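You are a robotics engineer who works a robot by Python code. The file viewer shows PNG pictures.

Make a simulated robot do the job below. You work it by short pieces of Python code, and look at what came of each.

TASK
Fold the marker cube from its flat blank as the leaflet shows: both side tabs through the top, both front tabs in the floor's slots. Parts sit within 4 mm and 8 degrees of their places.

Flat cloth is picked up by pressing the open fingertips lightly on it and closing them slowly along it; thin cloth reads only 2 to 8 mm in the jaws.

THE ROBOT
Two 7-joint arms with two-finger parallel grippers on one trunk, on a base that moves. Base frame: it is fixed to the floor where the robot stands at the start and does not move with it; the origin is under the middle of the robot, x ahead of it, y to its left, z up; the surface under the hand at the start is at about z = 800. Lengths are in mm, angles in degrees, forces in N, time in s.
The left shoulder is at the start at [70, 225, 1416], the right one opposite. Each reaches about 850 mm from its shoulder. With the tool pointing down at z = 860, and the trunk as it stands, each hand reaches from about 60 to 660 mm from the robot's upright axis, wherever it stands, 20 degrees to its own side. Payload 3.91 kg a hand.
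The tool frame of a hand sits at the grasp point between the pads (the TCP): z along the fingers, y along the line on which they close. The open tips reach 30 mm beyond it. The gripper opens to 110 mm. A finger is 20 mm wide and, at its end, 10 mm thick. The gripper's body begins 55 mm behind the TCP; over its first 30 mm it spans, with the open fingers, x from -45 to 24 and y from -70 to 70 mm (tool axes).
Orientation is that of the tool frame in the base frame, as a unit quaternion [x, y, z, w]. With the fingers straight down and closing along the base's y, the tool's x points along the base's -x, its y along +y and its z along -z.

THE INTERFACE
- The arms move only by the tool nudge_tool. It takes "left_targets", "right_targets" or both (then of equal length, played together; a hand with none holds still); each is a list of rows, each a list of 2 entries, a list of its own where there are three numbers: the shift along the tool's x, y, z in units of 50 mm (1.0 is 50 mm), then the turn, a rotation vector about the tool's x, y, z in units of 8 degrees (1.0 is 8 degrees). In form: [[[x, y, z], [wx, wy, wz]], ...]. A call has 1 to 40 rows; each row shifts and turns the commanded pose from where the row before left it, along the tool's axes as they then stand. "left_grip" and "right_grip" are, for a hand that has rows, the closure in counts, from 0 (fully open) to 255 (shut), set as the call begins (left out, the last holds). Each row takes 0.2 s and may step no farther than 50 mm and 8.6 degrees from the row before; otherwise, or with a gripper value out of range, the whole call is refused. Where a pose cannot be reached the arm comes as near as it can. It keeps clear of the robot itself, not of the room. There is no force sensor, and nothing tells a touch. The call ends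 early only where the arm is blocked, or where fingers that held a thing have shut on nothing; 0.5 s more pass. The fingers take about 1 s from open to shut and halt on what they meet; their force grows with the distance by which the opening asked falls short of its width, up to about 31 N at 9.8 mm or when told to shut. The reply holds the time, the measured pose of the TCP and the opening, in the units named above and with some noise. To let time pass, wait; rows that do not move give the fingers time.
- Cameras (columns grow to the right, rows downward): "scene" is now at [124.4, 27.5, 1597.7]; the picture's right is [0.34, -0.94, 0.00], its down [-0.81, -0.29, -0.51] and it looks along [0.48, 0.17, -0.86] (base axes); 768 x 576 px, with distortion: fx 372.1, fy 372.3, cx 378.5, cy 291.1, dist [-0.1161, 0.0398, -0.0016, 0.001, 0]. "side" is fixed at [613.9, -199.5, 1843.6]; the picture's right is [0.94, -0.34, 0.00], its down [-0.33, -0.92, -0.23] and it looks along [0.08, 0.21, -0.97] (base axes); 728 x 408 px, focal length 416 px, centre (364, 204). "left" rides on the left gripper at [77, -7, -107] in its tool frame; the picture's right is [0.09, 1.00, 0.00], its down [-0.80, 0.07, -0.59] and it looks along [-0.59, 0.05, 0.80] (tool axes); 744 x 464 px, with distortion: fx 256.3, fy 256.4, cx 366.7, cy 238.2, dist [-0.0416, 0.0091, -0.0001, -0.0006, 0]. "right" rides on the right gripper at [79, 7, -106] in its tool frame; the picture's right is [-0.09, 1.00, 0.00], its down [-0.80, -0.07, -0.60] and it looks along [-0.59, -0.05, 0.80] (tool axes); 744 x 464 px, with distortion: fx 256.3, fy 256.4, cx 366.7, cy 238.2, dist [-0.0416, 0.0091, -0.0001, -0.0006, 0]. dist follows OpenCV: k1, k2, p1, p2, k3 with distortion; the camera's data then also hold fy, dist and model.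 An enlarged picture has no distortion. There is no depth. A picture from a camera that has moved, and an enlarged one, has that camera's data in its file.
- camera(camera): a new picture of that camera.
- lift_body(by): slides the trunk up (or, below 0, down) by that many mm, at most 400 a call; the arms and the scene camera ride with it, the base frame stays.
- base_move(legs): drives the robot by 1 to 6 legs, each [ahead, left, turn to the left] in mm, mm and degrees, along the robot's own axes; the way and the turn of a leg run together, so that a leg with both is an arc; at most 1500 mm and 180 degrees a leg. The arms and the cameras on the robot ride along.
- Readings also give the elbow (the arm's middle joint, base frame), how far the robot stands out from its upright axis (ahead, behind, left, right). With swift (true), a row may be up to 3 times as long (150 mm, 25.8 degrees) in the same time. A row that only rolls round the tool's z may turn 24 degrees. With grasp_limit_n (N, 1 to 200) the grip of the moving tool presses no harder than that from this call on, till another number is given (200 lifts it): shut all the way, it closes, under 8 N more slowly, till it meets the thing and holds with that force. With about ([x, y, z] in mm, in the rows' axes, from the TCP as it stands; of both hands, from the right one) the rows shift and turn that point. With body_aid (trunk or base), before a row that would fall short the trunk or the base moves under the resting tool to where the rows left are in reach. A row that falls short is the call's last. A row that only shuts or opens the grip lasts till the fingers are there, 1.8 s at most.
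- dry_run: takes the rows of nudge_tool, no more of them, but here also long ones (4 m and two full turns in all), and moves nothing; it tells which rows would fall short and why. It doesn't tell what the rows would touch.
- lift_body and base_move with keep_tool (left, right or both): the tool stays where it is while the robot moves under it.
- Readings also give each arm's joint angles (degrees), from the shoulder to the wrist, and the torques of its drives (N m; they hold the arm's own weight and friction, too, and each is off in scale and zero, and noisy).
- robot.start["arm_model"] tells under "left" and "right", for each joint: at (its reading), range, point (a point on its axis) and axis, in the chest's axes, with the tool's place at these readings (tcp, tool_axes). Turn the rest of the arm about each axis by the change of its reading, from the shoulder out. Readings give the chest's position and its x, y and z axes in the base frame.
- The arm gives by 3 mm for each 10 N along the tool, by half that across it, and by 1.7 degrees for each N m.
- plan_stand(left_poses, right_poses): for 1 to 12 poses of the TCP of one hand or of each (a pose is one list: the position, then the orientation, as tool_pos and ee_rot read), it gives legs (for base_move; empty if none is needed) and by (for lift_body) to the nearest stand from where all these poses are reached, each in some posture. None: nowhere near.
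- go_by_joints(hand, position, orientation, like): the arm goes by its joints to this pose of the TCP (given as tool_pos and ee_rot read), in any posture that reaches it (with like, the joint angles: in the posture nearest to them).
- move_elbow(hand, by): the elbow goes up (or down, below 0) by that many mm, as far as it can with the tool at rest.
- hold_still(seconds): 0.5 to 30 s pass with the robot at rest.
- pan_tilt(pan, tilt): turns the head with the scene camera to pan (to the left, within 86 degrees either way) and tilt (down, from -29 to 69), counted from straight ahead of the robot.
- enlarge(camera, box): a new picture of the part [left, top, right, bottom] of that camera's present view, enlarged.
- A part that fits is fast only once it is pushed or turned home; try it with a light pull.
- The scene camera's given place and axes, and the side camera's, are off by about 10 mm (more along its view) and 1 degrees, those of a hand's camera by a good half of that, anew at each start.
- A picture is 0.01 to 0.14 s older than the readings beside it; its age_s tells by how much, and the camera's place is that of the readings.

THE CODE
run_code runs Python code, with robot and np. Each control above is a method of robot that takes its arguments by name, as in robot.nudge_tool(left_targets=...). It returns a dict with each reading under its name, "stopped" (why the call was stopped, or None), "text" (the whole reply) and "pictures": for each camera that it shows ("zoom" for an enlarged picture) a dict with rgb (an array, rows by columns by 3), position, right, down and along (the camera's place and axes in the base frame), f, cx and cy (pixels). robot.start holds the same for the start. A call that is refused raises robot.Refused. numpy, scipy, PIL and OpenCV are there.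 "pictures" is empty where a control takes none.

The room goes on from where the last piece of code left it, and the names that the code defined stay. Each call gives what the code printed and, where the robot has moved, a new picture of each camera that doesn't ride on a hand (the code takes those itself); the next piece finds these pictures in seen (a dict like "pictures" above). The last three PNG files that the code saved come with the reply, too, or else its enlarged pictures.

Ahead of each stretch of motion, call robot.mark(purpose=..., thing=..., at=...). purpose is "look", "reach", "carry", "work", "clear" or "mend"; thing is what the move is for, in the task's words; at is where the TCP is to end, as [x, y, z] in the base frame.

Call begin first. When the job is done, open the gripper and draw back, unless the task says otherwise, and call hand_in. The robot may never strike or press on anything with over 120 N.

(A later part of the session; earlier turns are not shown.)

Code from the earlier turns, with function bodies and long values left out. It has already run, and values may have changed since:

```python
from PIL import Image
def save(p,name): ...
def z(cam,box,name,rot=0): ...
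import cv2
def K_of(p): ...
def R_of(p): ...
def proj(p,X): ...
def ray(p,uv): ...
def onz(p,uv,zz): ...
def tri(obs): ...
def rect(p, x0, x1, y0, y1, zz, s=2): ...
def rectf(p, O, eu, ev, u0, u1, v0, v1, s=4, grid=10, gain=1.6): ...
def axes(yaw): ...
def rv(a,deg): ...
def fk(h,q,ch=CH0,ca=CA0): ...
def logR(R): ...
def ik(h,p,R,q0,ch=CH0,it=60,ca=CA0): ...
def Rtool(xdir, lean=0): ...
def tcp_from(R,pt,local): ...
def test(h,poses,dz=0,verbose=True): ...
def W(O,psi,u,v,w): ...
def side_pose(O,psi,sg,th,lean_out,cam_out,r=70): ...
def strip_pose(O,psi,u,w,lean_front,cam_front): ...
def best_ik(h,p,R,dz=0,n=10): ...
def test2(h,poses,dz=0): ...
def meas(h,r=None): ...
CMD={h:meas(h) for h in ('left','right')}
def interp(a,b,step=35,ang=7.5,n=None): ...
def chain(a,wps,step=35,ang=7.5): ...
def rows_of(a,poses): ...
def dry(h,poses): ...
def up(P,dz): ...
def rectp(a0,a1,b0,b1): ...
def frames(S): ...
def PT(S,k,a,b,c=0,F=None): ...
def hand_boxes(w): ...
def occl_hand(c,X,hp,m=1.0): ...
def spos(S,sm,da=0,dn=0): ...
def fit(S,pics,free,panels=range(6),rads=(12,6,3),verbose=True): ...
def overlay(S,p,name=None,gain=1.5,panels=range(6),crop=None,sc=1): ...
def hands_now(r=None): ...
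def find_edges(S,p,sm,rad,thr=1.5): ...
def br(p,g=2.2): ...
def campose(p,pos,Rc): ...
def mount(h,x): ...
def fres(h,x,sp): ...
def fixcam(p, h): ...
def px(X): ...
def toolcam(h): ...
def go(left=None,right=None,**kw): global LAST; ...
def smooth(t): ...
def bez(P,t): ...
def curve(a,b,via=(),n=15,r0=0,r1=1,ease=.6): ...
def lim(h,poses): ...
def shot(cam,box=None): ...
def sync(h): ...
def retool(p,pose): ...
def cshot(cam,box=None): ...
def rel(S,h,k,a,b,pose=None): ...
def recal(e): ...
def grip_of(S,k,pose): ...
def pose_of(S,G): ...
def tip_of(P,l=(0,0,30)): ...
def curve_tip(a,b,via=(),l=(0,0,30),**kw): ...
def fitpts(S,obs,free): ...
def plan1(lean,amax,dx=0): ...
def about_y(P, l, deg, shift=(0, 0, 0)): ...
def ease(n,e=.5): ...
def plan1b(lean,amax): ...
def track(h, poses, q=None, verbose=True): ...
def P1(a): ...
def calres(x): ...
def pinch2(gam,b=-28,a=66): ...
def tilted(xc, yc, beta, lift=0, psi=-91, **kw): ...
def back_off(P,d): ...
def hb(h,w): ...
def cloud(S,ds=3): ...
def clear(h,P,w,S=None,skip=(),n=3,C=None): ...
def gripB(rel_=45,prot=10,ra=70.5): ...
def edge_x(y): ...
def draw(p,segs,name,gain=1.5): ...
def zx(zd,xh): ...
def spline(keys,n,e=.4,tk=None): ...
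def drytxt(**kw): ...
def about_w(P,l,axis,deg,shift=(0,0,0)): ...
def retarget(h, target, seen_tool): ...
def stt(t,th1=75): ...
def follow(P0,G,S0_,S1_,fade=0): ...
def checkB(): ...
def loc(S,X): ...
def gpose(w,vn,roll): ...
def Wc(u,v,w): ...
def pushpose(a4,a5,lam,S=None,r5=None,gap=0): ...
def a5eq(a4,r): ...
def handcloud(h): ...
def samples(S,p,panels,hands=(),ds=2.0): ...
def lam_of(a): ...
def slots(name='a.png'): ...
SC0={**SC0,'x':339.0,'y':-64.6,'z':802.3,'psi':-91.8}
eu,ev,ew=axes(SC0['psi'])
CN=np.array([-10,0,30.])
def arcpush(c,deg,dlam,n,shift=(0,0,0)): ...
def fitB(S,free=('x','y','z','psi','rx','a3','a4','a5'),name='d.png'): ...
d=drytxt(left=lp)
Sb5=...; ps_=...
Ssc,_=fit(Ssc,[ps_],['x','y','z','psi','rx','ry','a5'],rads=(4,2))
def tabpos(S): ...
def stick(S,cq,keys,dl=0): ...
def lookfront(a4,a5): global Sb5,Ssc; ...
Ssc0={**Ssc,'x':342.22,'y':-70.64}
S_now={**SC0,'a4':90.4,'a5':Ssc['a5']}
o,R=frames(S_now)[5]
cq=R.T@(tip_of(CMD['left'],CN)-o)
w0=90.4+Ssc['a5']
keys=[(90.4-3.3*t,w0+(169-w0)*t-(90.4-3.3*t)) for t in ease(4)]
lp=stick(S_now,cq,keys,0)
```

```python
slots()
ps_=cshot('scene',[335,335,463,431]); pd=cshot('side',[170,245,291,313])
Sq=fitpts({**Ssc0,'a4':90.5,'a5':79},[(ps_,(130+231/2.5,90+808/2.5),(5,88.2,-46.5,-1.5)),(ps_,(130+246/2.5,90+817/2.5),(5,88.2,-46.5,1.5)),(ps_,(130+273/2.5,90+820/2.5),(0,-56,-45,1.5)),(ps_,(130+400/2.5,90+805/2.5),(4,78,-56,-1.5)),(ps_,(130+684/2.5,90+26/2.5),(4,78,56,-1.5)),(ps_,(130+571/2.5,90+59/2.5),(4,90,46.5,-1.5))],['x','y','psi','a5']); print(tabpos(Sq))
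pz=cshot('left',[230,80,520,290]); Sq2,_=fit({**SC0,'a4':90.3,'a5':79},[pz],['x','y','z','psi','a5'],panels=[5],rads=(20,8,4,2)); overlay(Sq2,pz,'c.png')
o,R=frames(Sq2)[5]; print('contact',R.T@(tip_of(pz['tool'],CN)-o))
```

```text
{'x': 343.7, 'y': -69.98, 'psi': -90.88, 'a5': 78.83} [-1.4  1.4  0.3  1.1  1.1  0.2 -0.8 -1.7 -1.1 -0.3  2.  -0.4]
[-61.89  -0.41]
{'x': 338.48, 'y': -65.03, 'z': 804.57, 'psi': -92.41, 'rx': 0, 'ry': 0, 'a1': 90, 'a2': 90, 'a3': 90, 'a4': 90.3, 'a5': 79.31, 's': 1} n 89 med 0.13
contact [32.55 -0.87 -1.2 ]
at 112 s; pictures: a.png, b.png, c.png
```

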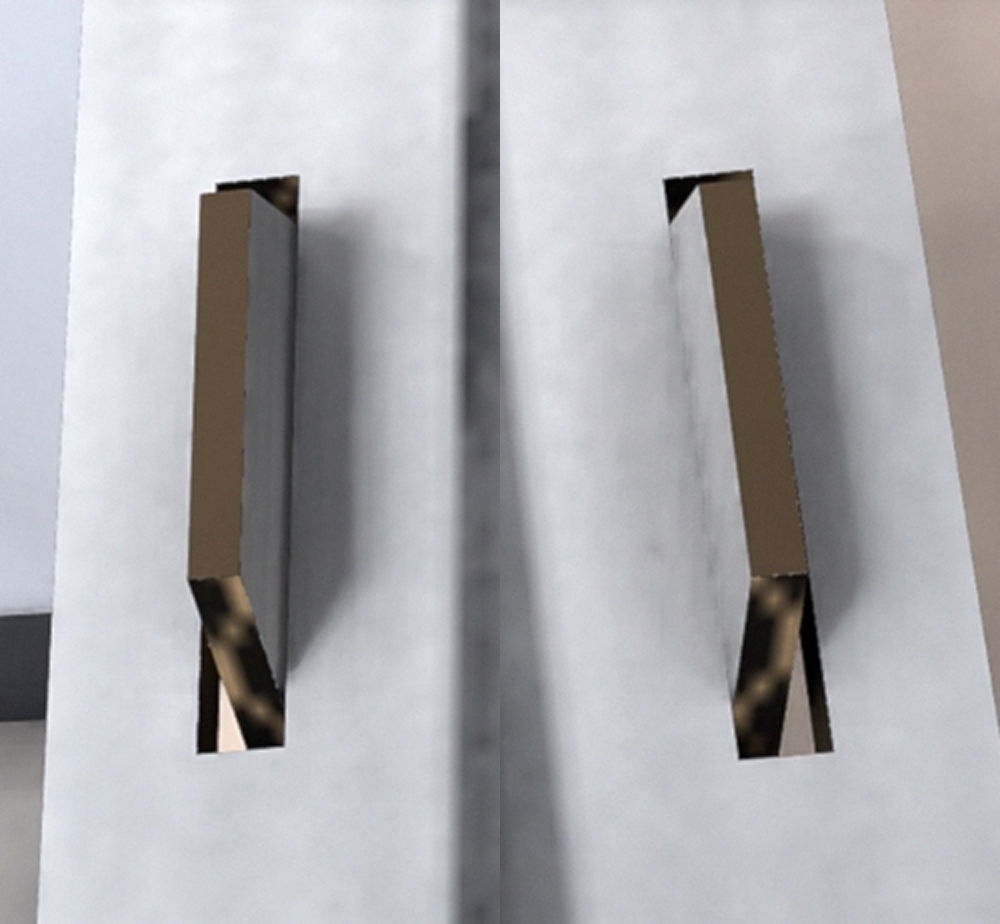

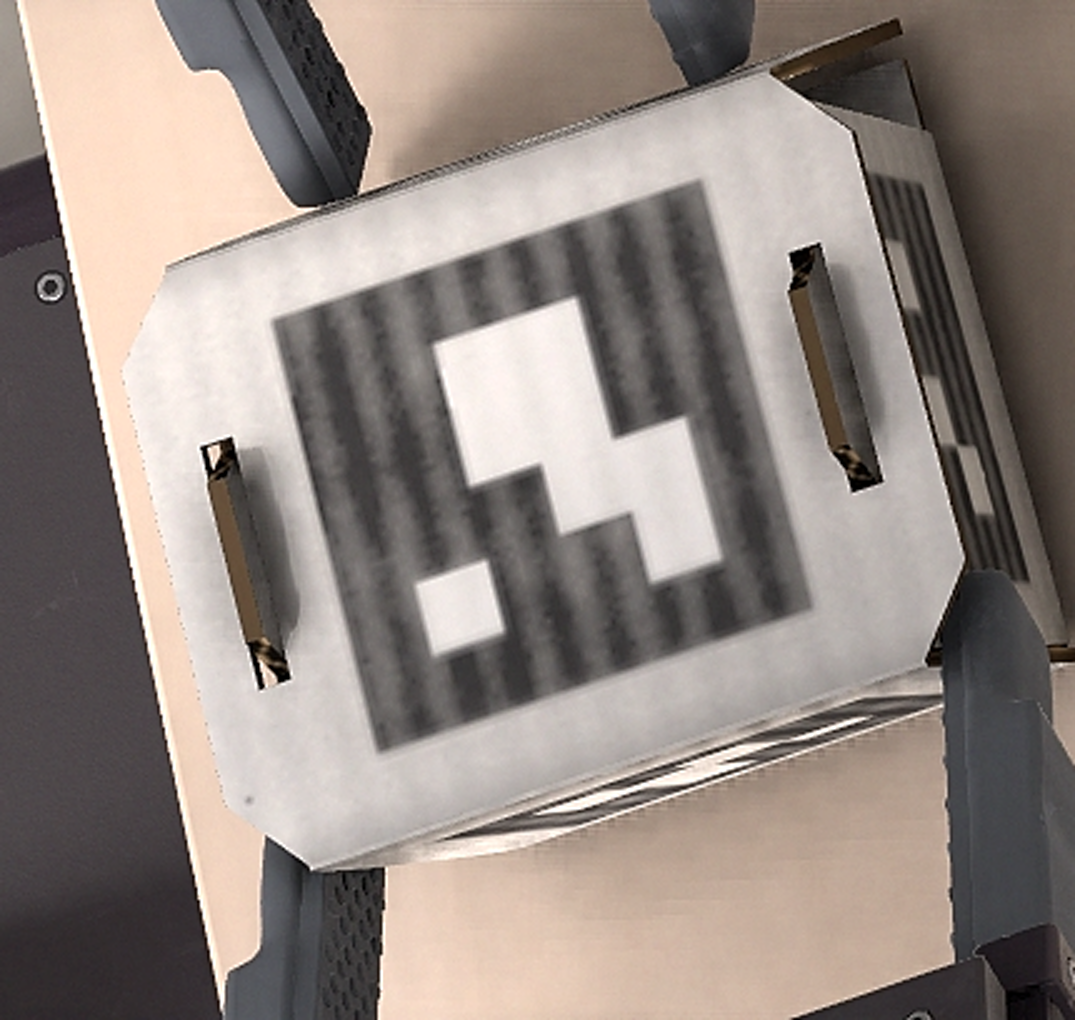

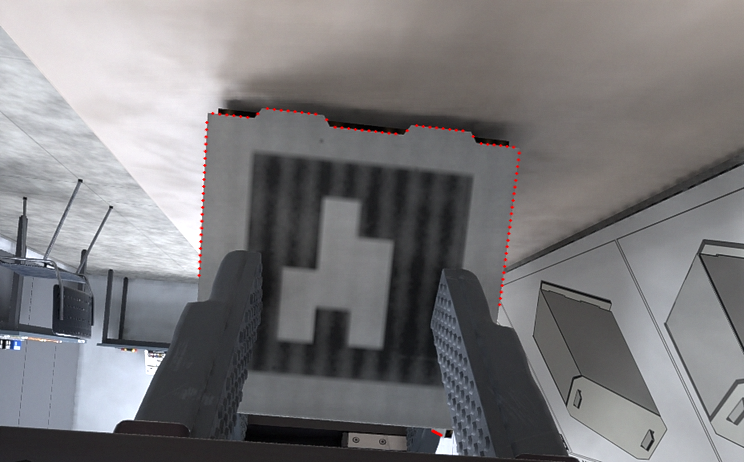

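```python
def shiftL(du,dw,n=3): 
    P=CMD['left']; return [(P[0]+(du*eu+dw*ew)*t,P[1]) for t in ease(n)]
def lookfront(a4,a5):
    global Sb5,Sq2
    Sb5=fitB({**Sb5,'a4':a4,'a5':a5},free=('x','y','z','psi','rx','a3','a4'))
    pz=cshot('left',[230,80,520,290]); best=None
    for d in(-4,0,4):
        S2,ob=fit({**Sq2,'a4':Sb5['a3']+Sb5['a4']-90,'a5':a5+d},[pz],['x','y','z','psi','a5'],panels=[5],rads=(12,6,3,2),verbose=False)
        p,sm,uv,n=ob[0]; sc=(np.abs(((proj(p,spos(S2,sm))-uv)*n).sum(1))<.4).sum()
        if best is None or sc>best[0]: best=(sc,S2)
    S2=best[1]; o,R=frames(S2)[5]; print('front world angle',round(S2['a4']+S2['a5'],1),'score',best[0],'contact',R.T@(tip_of(pz['tool'],CN)-o))
    ps_=cshot('scene',[335,335,463,431]); Image.fromarray(cv2.resize(br(ps_,1.9)[90:470,130:430],None,fx=2.5,fy=2.5,interpolation=cv2.INTER_CUBIC)).save('b.png')
    pz=cshot('left',[270,90,480,221]); Image.fromarray(cv2.resize(br(pz,2.0)[::-1,::-1],None,fx=1.7,fy=1.7,interpolation=cv2.INTER_CUBIC)).save('a.png')
    pd=cshot('side',[170,245,291,313]); Image.fromarray(br(pd,1.7)).save('c.png')
r=go(right=[CMD['right']],grasp_limit_n=25)
r=go(left=shiftL(4,0)); lookfront(90.5,82)
```

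```text
t 112.2 stopped None
right cmd [ 337.2  -127.22  888.49] read-cmd [-0.3  -1.48  0.21] cam-cmd [-0.09  1.38  1.36] rot [ 0.26 -0.22 -0.27] w 91.9
   q [-4.3, 19.1, -21.4, 86.4, -62.9, -19.5, 172.4] tq [8.84, -1.0, 2.37, 5.77, -0.11, 0.68, 0.09] elbow [66.8, -429.2, 1128.3] chest [4.2, -111.3, 1415.5]
t 113.1 stopped None
left cmd [340.57  12.64 873.31] read-cmd [ 0.23  1.66 -0.11] cam-cmd [1.17 1.99 1.17] rot [0.08 0.02 0.09] w 51.1
   q [56.1, 50.1, -120.5, 87.9, -5.0, 24.4, 33.2] tq [10.43, -0.39, 5.24, 5.99, 1.36, 1.57, -0.06] elbow [233.8, 333.0, 1289.5] chest [4.2, -111.3, 1415.5]
{'x': 340.1, 'y': -63.55, 'z': 802.76, 'psi': -91.98, 'rx': 0.51, 'ry': 0, 'a1': 90, 'a2': 90, 'a3': 89.25, 'a4': 90.59, 'a5': 82, 's': 1} n 170 med 0.1
front world angle 171.5 score 79 contact [32.02 -1.12 -1.19]
at 113 s; pictures: scene, side, b.png, a.png, c.png
```

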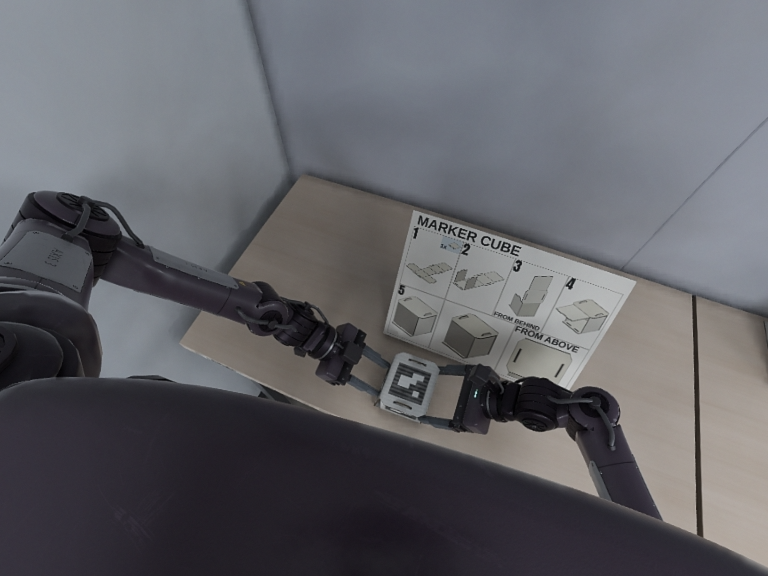

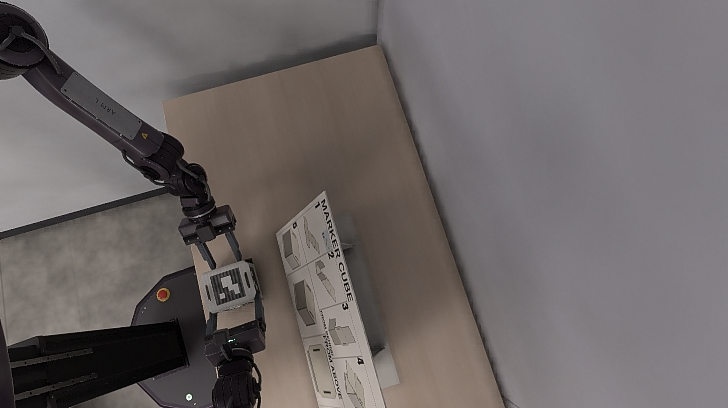

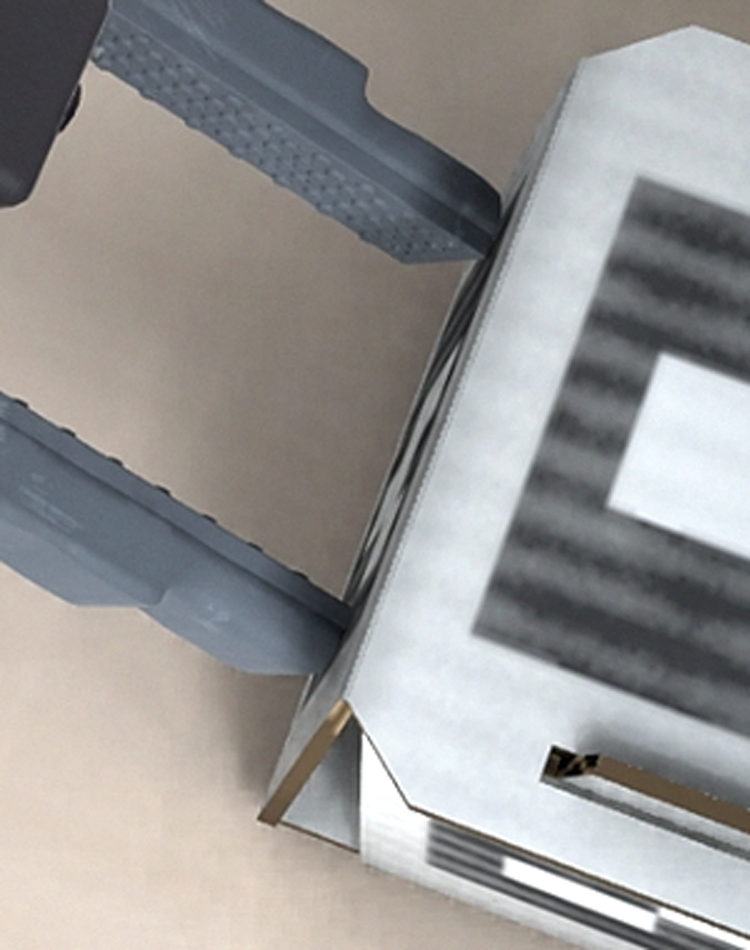

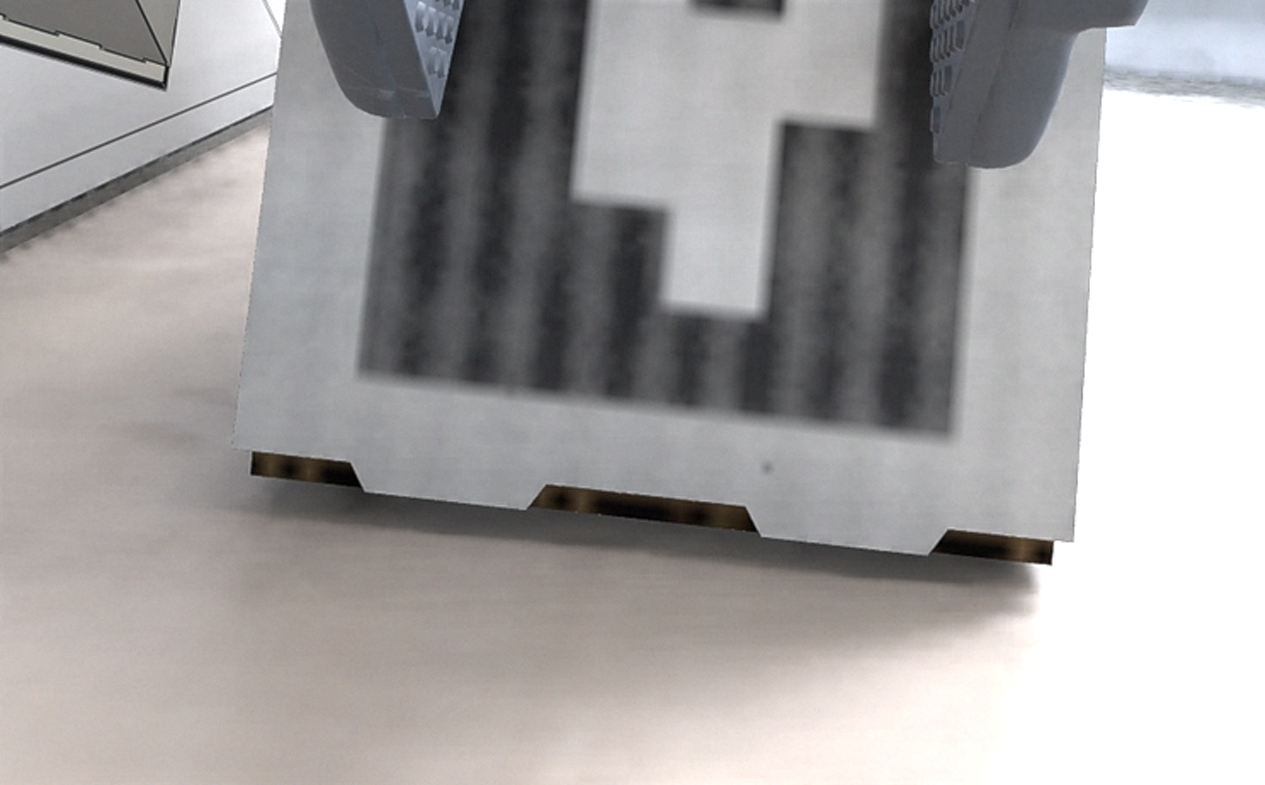

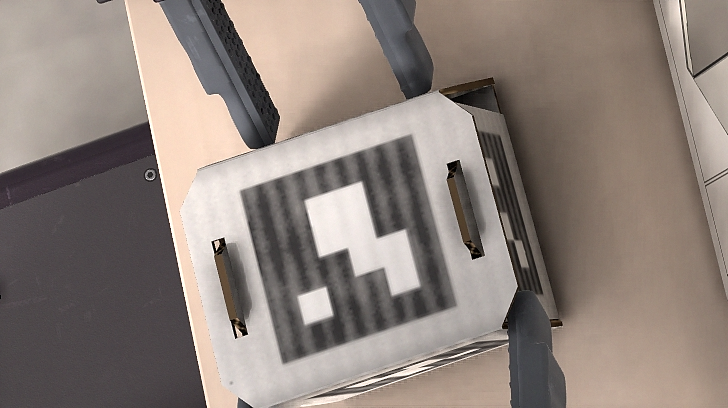

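```python
r=go(left=shiftL(1.0,5.5,4)); lookfront(89,83)
```

```text
t 114.3 stopped None
left cmd [340.54  11.64 878.81] read-cmd [ 0.76  1.46 -1.41] cam-cmd [0.29 2.42 0.14] rot [ 0.27 -0.02  0.13] w 51.1
   q [56.7, 50.7, -120.4, 89.2, -5.6, 23.8, 33.2] tq [11.35, -0.69, 5.4, 6.4, 1.58, 1.84, -0.07] elbow [233.6, 337.8, 1296.8] chest [4.1, -111.3, 1415.5]
{'x': 339.91, 'y': -63.46, 'z': 802.76, 'psi': -92.03, 'rx': 0.33, 'ry': 0, 'a1': 90, 'a2': 90, 'a3': 89.17, 'a4': 89.38, 'a5': 83, 's': 1} n 175 med 0.09
front world angle 171.4 score 75 contact [29.74 -1.62 -1.26]
at 114 s; pictures: scene, side, b.png, a.png, c.png
```

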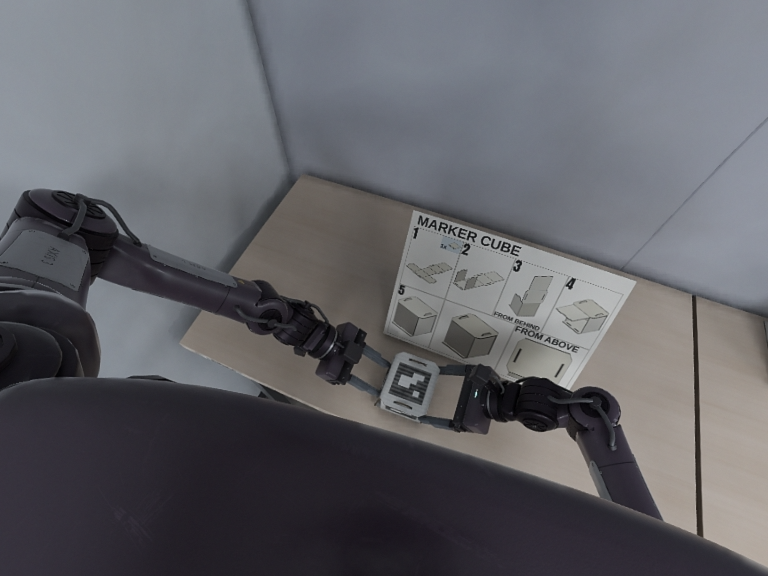

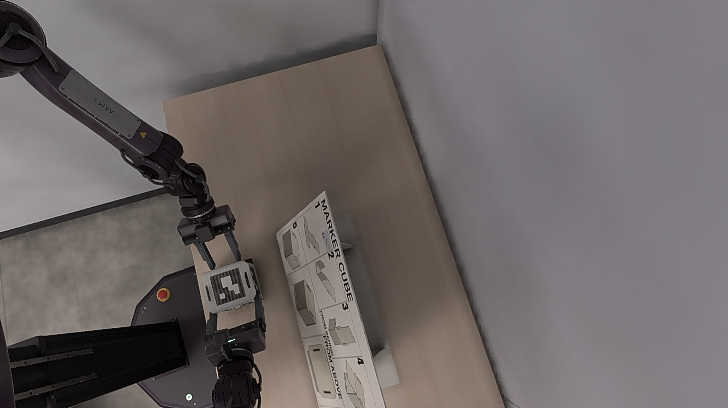

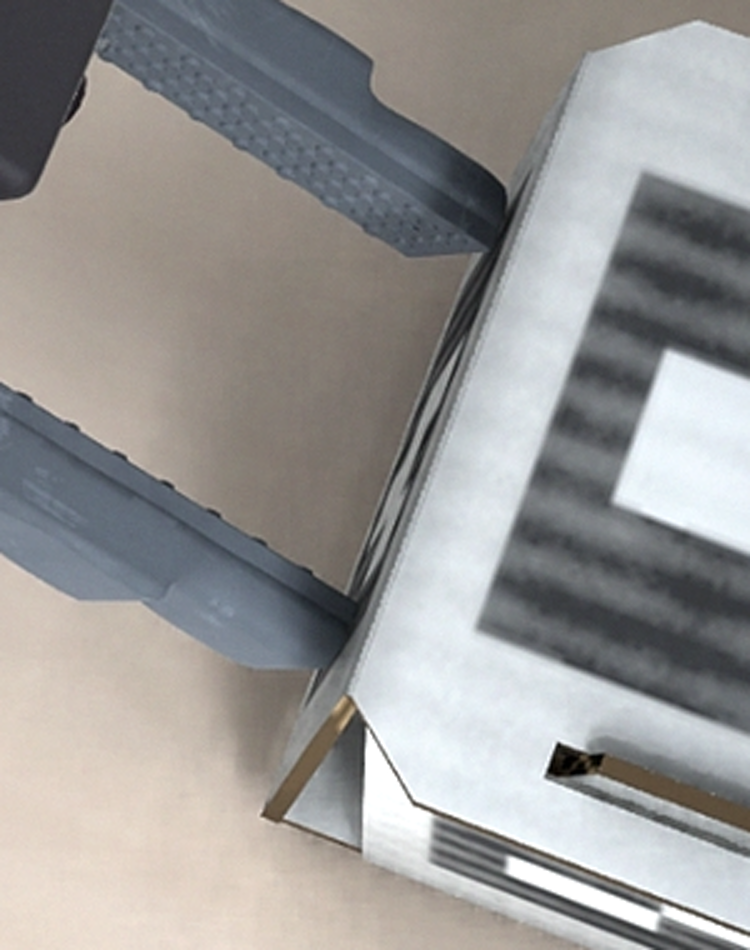

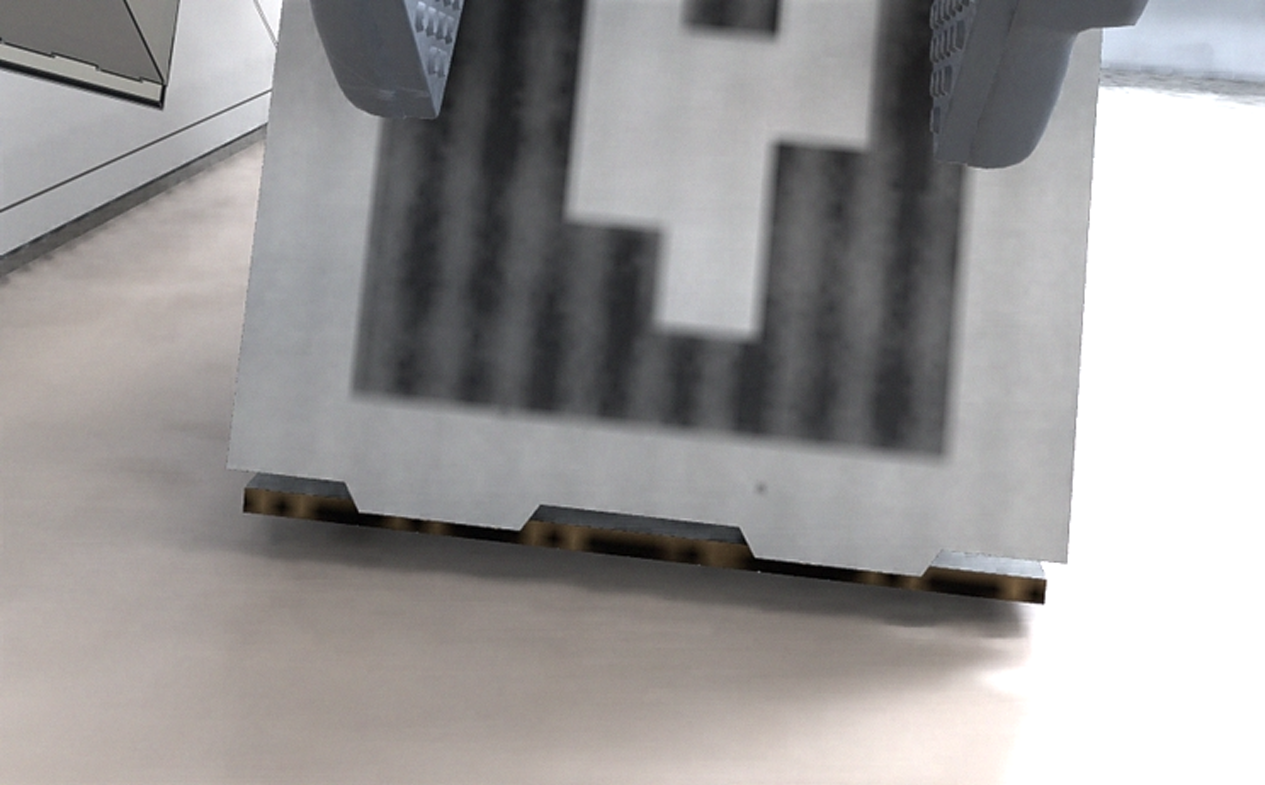

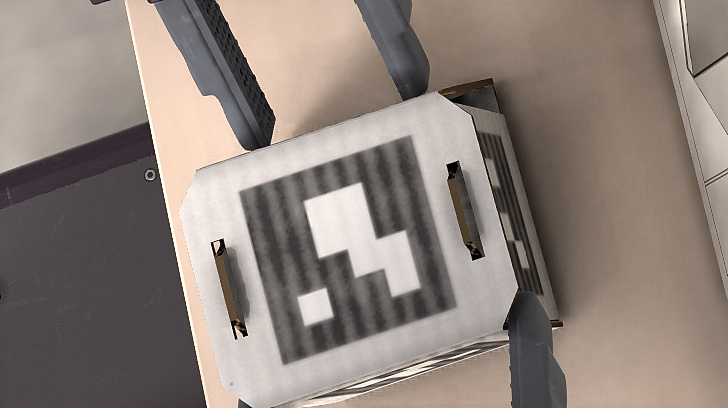

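```python
r=go(left=shiftL(0.5,2.8,3)); lookfront(88.5,86)
```

```text
t 115.2 stopped None
left cmd [340.52  11.14 881.61] read-cmd [-2.02  0.56 -0.21] cam-cmd [-0.77  0.48 -0.1 ] rot [ 0.02  0.07 -0.03] w 51.1
   q [56.9, 51.0, -120.3, 89.9, -5.7, 23.6, 33.2] tq [10.52, 0.37, 4.92, 4.6, 1.17, 1.38, -0.02] elbow [233.1, 337.0, 1296.3] chest [4.1, -111.3, 1415.5]
{'x': 339.81, 'y': -63.4, 'z': 802.74, 'psi': -91.97, 'rx': 0.31, 'ry': 0, 'a1': 90, 'a2': 90, 'a3': 89.12, 'a4': 88.71, 'a5': 86, 's': 1} n 179 med 0.1
front world angle 177.9 score 57 contact [26.56 -1.87 -1.28]
at 115 s; pictures: scene, side, b.png, a.png, c.png
```

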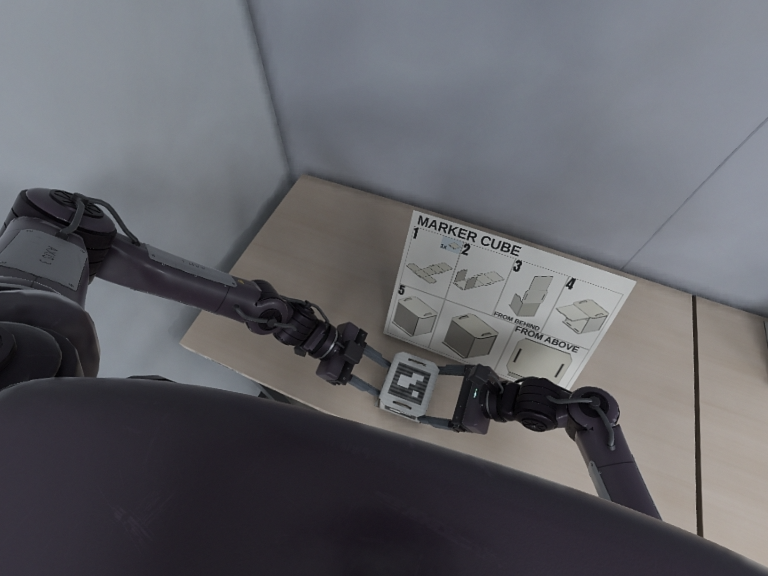

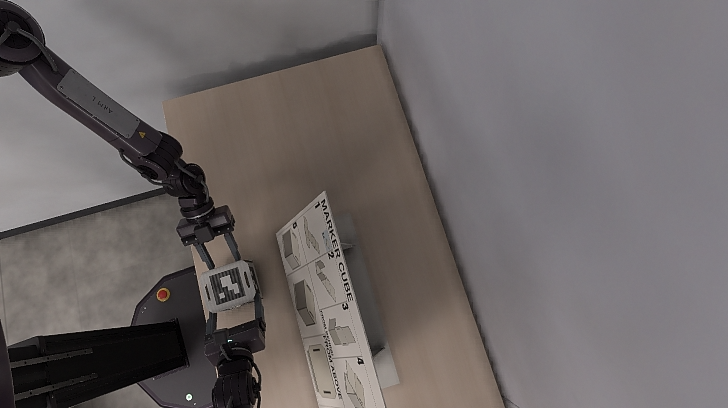

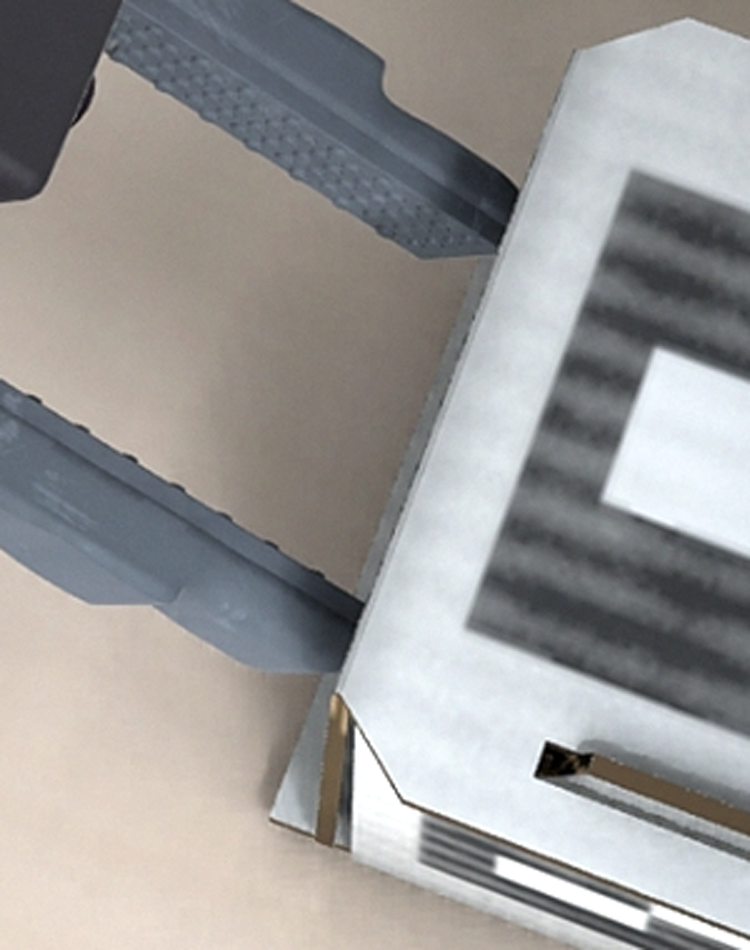

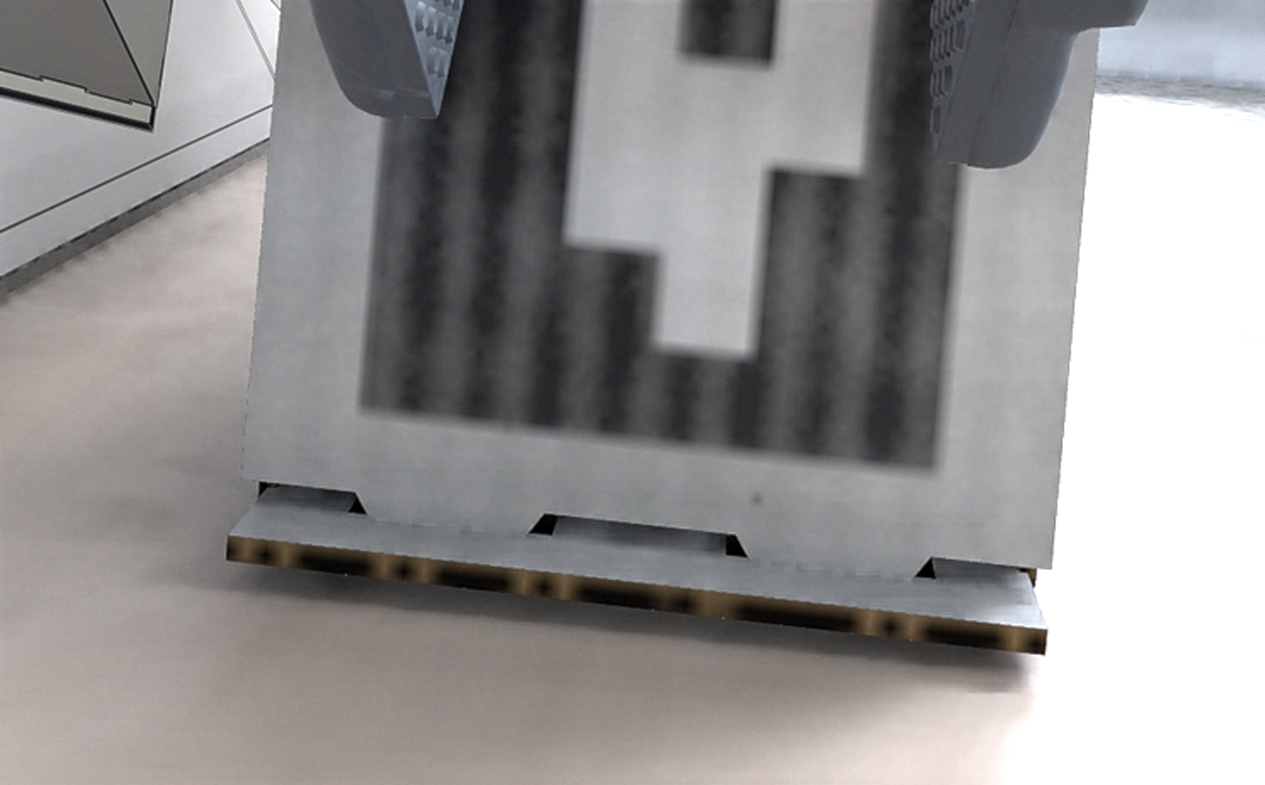

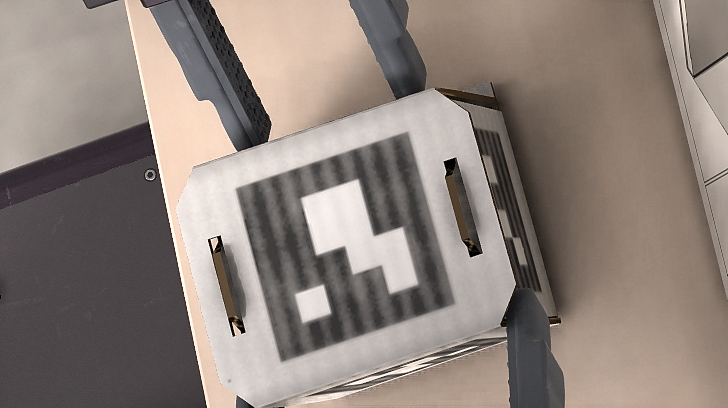

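```python
P=CMD['left']; lp=[(P[0]+du*eu+dw*ew,P[1]) for du,dw in ((1.5,0),(3.0,0),(3.5,-1.2),(3.5,-3.2),(3.5,-5.2),(3.5,-6.5))]
r=go(left=lp); lookfront(90,90)
```

```text
t 116.6 stopped None
left cmd [340.41   7.64 875.11] read-cmd [0.59 1.16 0.79] cam-cmd [0.69 1.23 0.81] rot [-0.29  0.19 -0.26] w 51.0
   q [56.1, 49.9, -120.0, 88.4, -5.5, 24.4, 33.3] tq [9.49, -0.87, 4.09, 3.85, 1.09, 0.69, -0.07] elbow [237.4, 330.3, 1293.5] chest [3.8, -111.2, 1415.6]
{'x': 339.93, 'y': -64.62, 'z': 802.54, 'psi': -92.19, 'rx': 0.26, 'ry': 0, 'a1': 90, 'a2': 90, 'a3': 89.92, 'a4': 89.47, 'a5': 90, 's': 1} n 179 med 0.09
front world angle 180.3 score 63 contact [26.71 -1.7  -1.44]
at 117 s; pictures: scene, side, b.png, a.png, c.png
```

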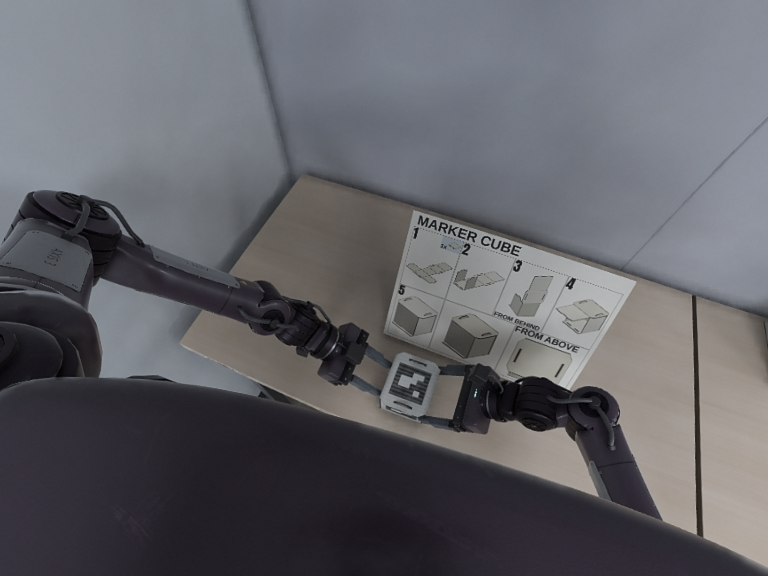

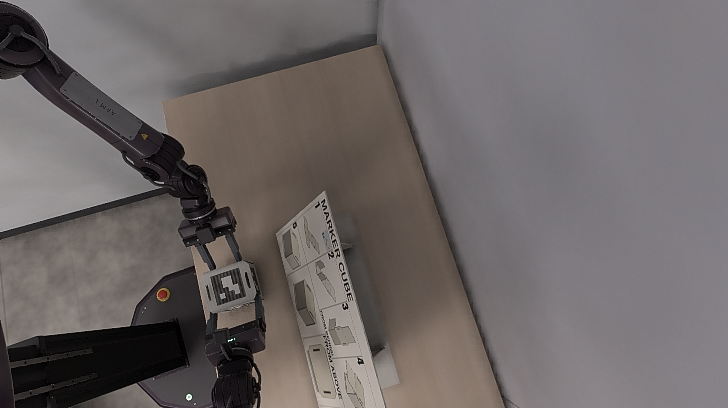

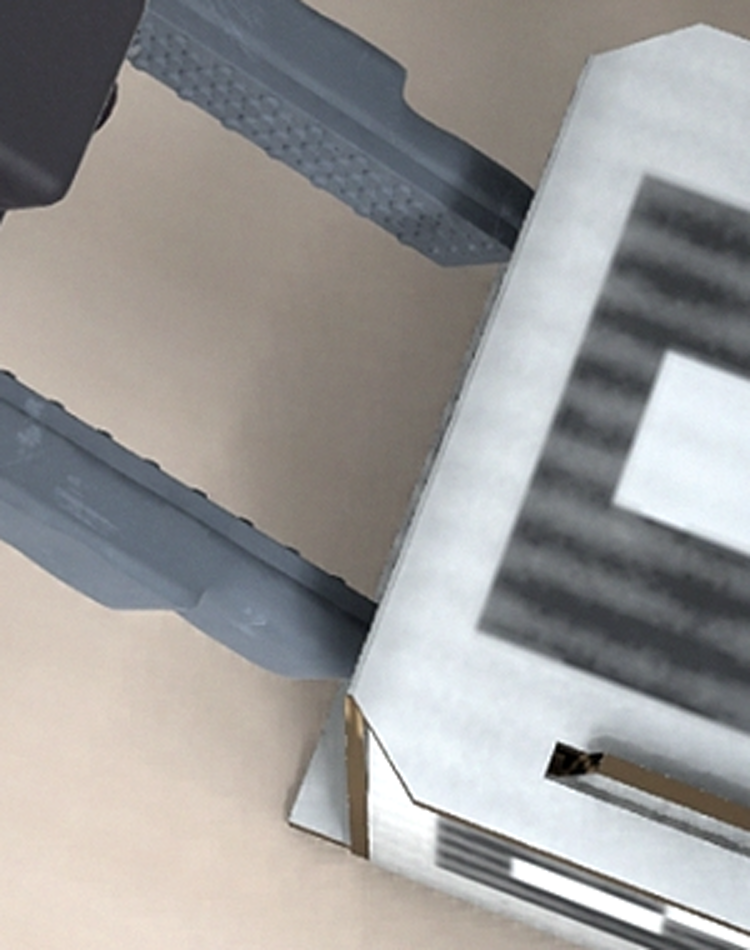

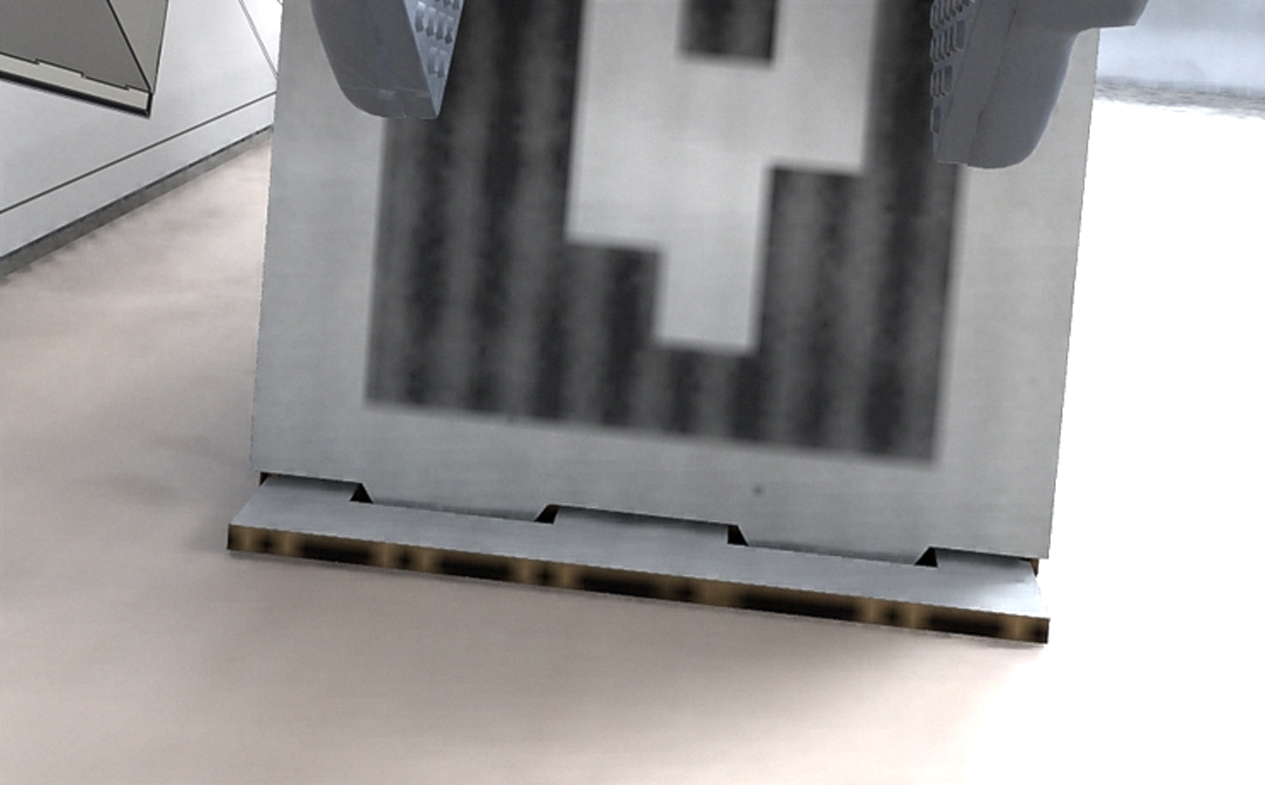

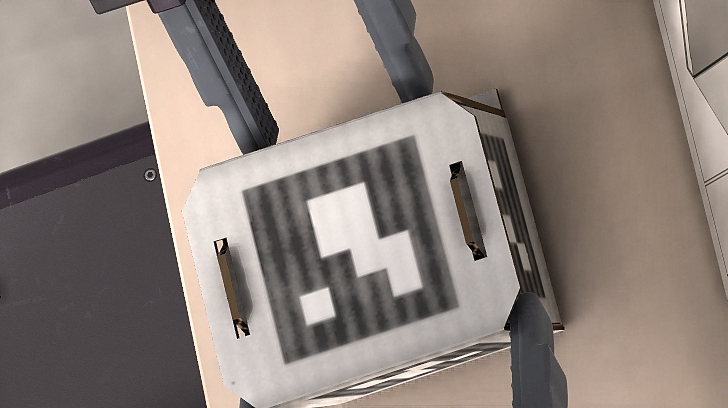

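```python
r=go(left=shiftL(0.5,-5,4)); lookfront(90.4,90)
```

```text
t 117.7 stopped None
left cmd [340.4    7.14 870.11] read-cmd [0.4  2.66 2.49] cam-cmd [0.35 2.41 3.36] rot [-0.48  0.2  -0.29] w 51.2
   q [55.5, 49.4, -119.8, 87.5, -5.1, 24.7, 33.1] tq [8.1, -1.31, 3.6, 4.36, 0.88, 0.49, -0.07] elbow [234.8, 330.6, 1290.6] chest [3.9, -111.1, 1415.5]
{'x': 339.79, 'y': -64.66, 'z': 802.54, 'psi': -92.15, 'rx': 0.2, 'ry': 0, 'a1': 90, 'a2': 90, 'a3': 89.97, 'a4': 89.64, 'a5': 90, 's': 1} n 180 med 0.1
front world angle 180.1 score 61 contact [30.62 -1.76 -1.62]
at 118 s; pictures: scene, side, b.png, a.png, c.png
```

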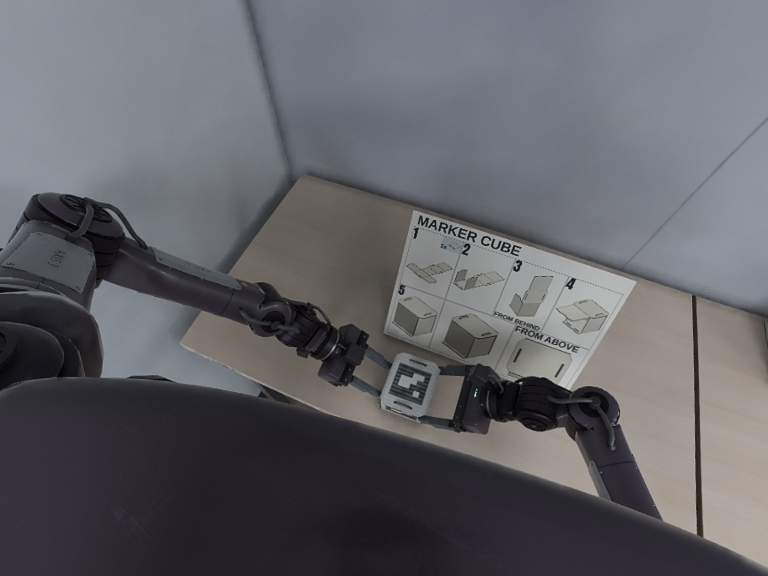

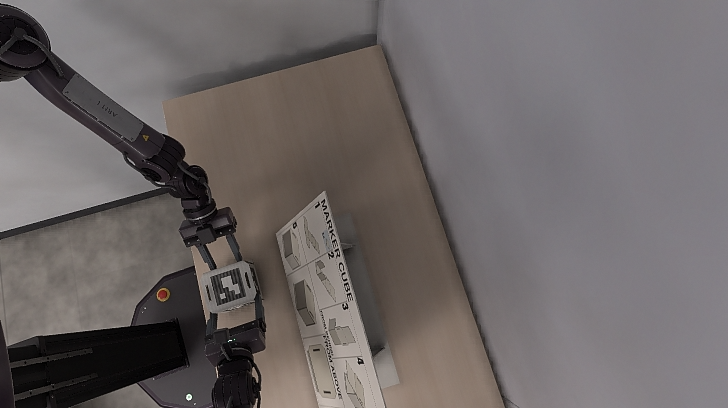

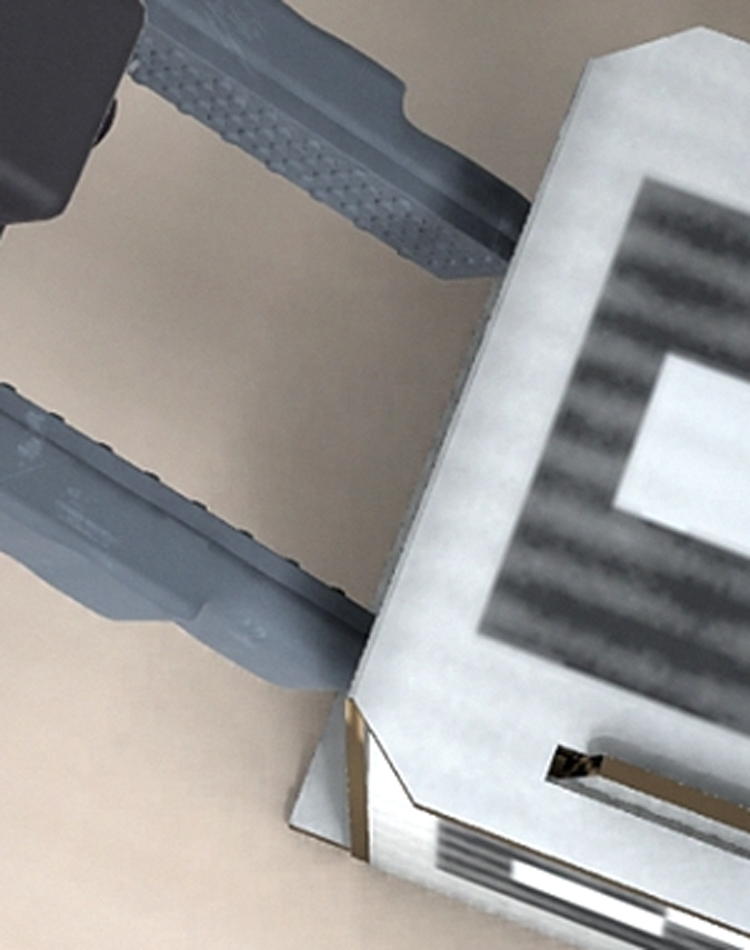

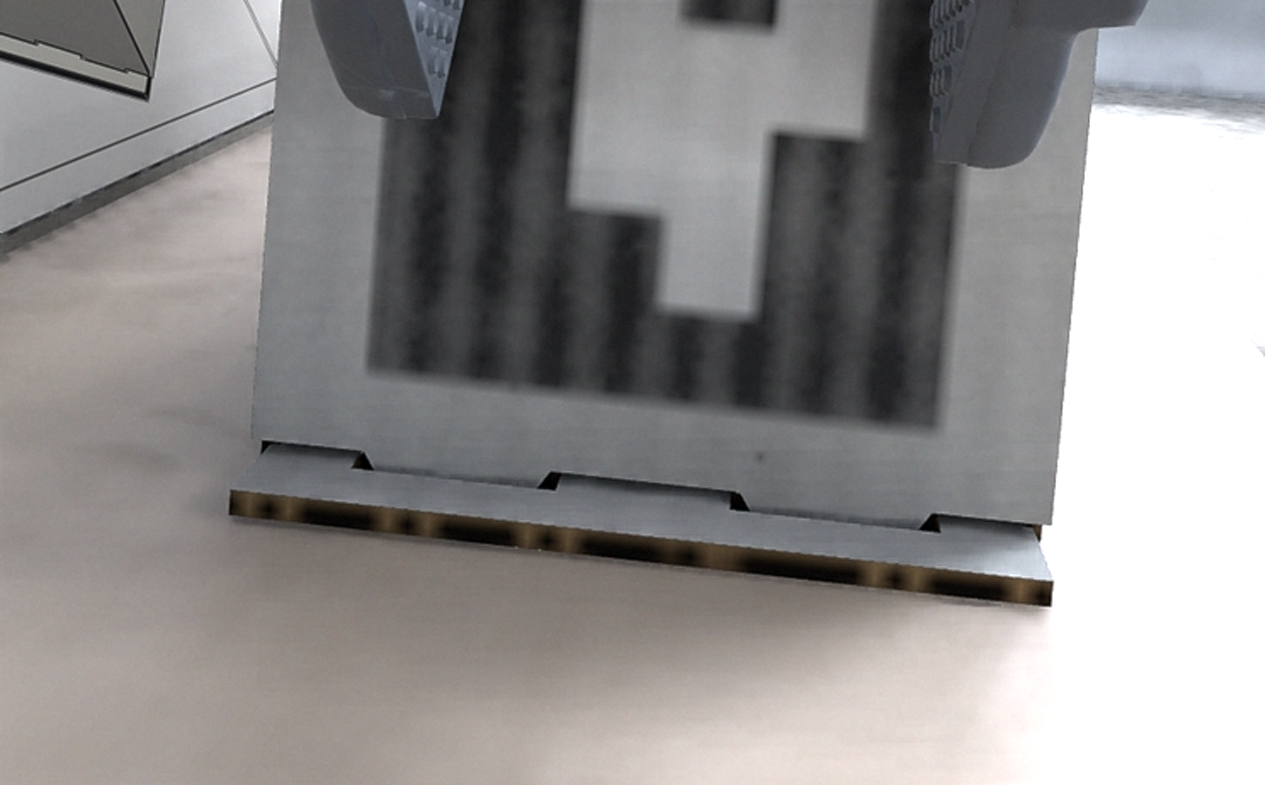

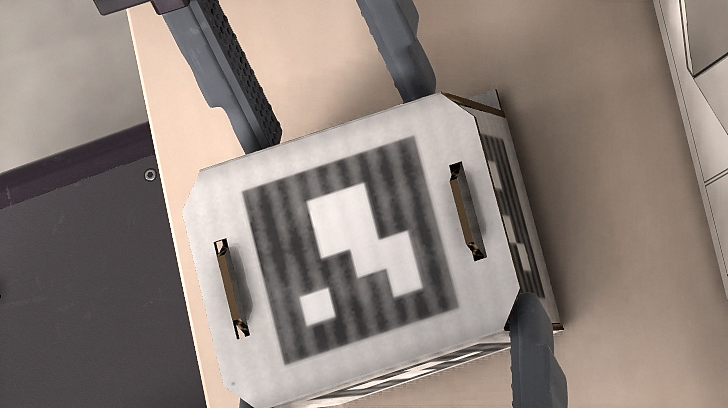

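```python
P=CMD['left']; CL=np.array([10,0,30.]); q=loc(SC0,tip_of(P,CL)); print(q)
def atL(u,w): return (P[0]+(u-q[0])*eu+(w-q[2])*ew,P[1])
robot.mark(purpose='work',thing="the top's front edge, to press the front tabs home",at=atL(-39,88)[0].tolist())
r=go(left=[atL(q[0]-2,q[2]),atL(q[0]-5,q[2]+.5),atL(q[0]-9,q[2]+3)]); lookfront(89.6,90)
```

```text
[-54.65  -0.86  41.21]
t 118.7 stopped None
left cmd [340.68  16.14 873.11] read-cmd [ 0.52  0.06 -0.21] cam-cmd [-0.82 -1.16  1.11] rot [-0.28 -0.02 -0.16] w 51.2
   q [56.8, 49.9, -121.9, 87.9, -3.7, 25.0, 33.8] tq [10.52, 2.01, 3.63, 2.73, 0.78, 0.66, -0.01] elbow [237.6, 333.7, 1293.4] chest [4.0, -111.2, 1415.4]
{'x': 339.91, 'y': -63.85, 'z': 802.66, 'psi': -92.05, 'rx': 0.32, 'ry': 0, 'a1': 90, 'a2': 90, 'a3': 89.42, 'a4': 89.62, 'a5': 90, 's': 1} n 177 med 0.09
front world angle 179.4 score 56 contact [31.43 -1.61 -4.4 ]
at 119 s; pictures: scene, side, b.png, a.png, c.png
```

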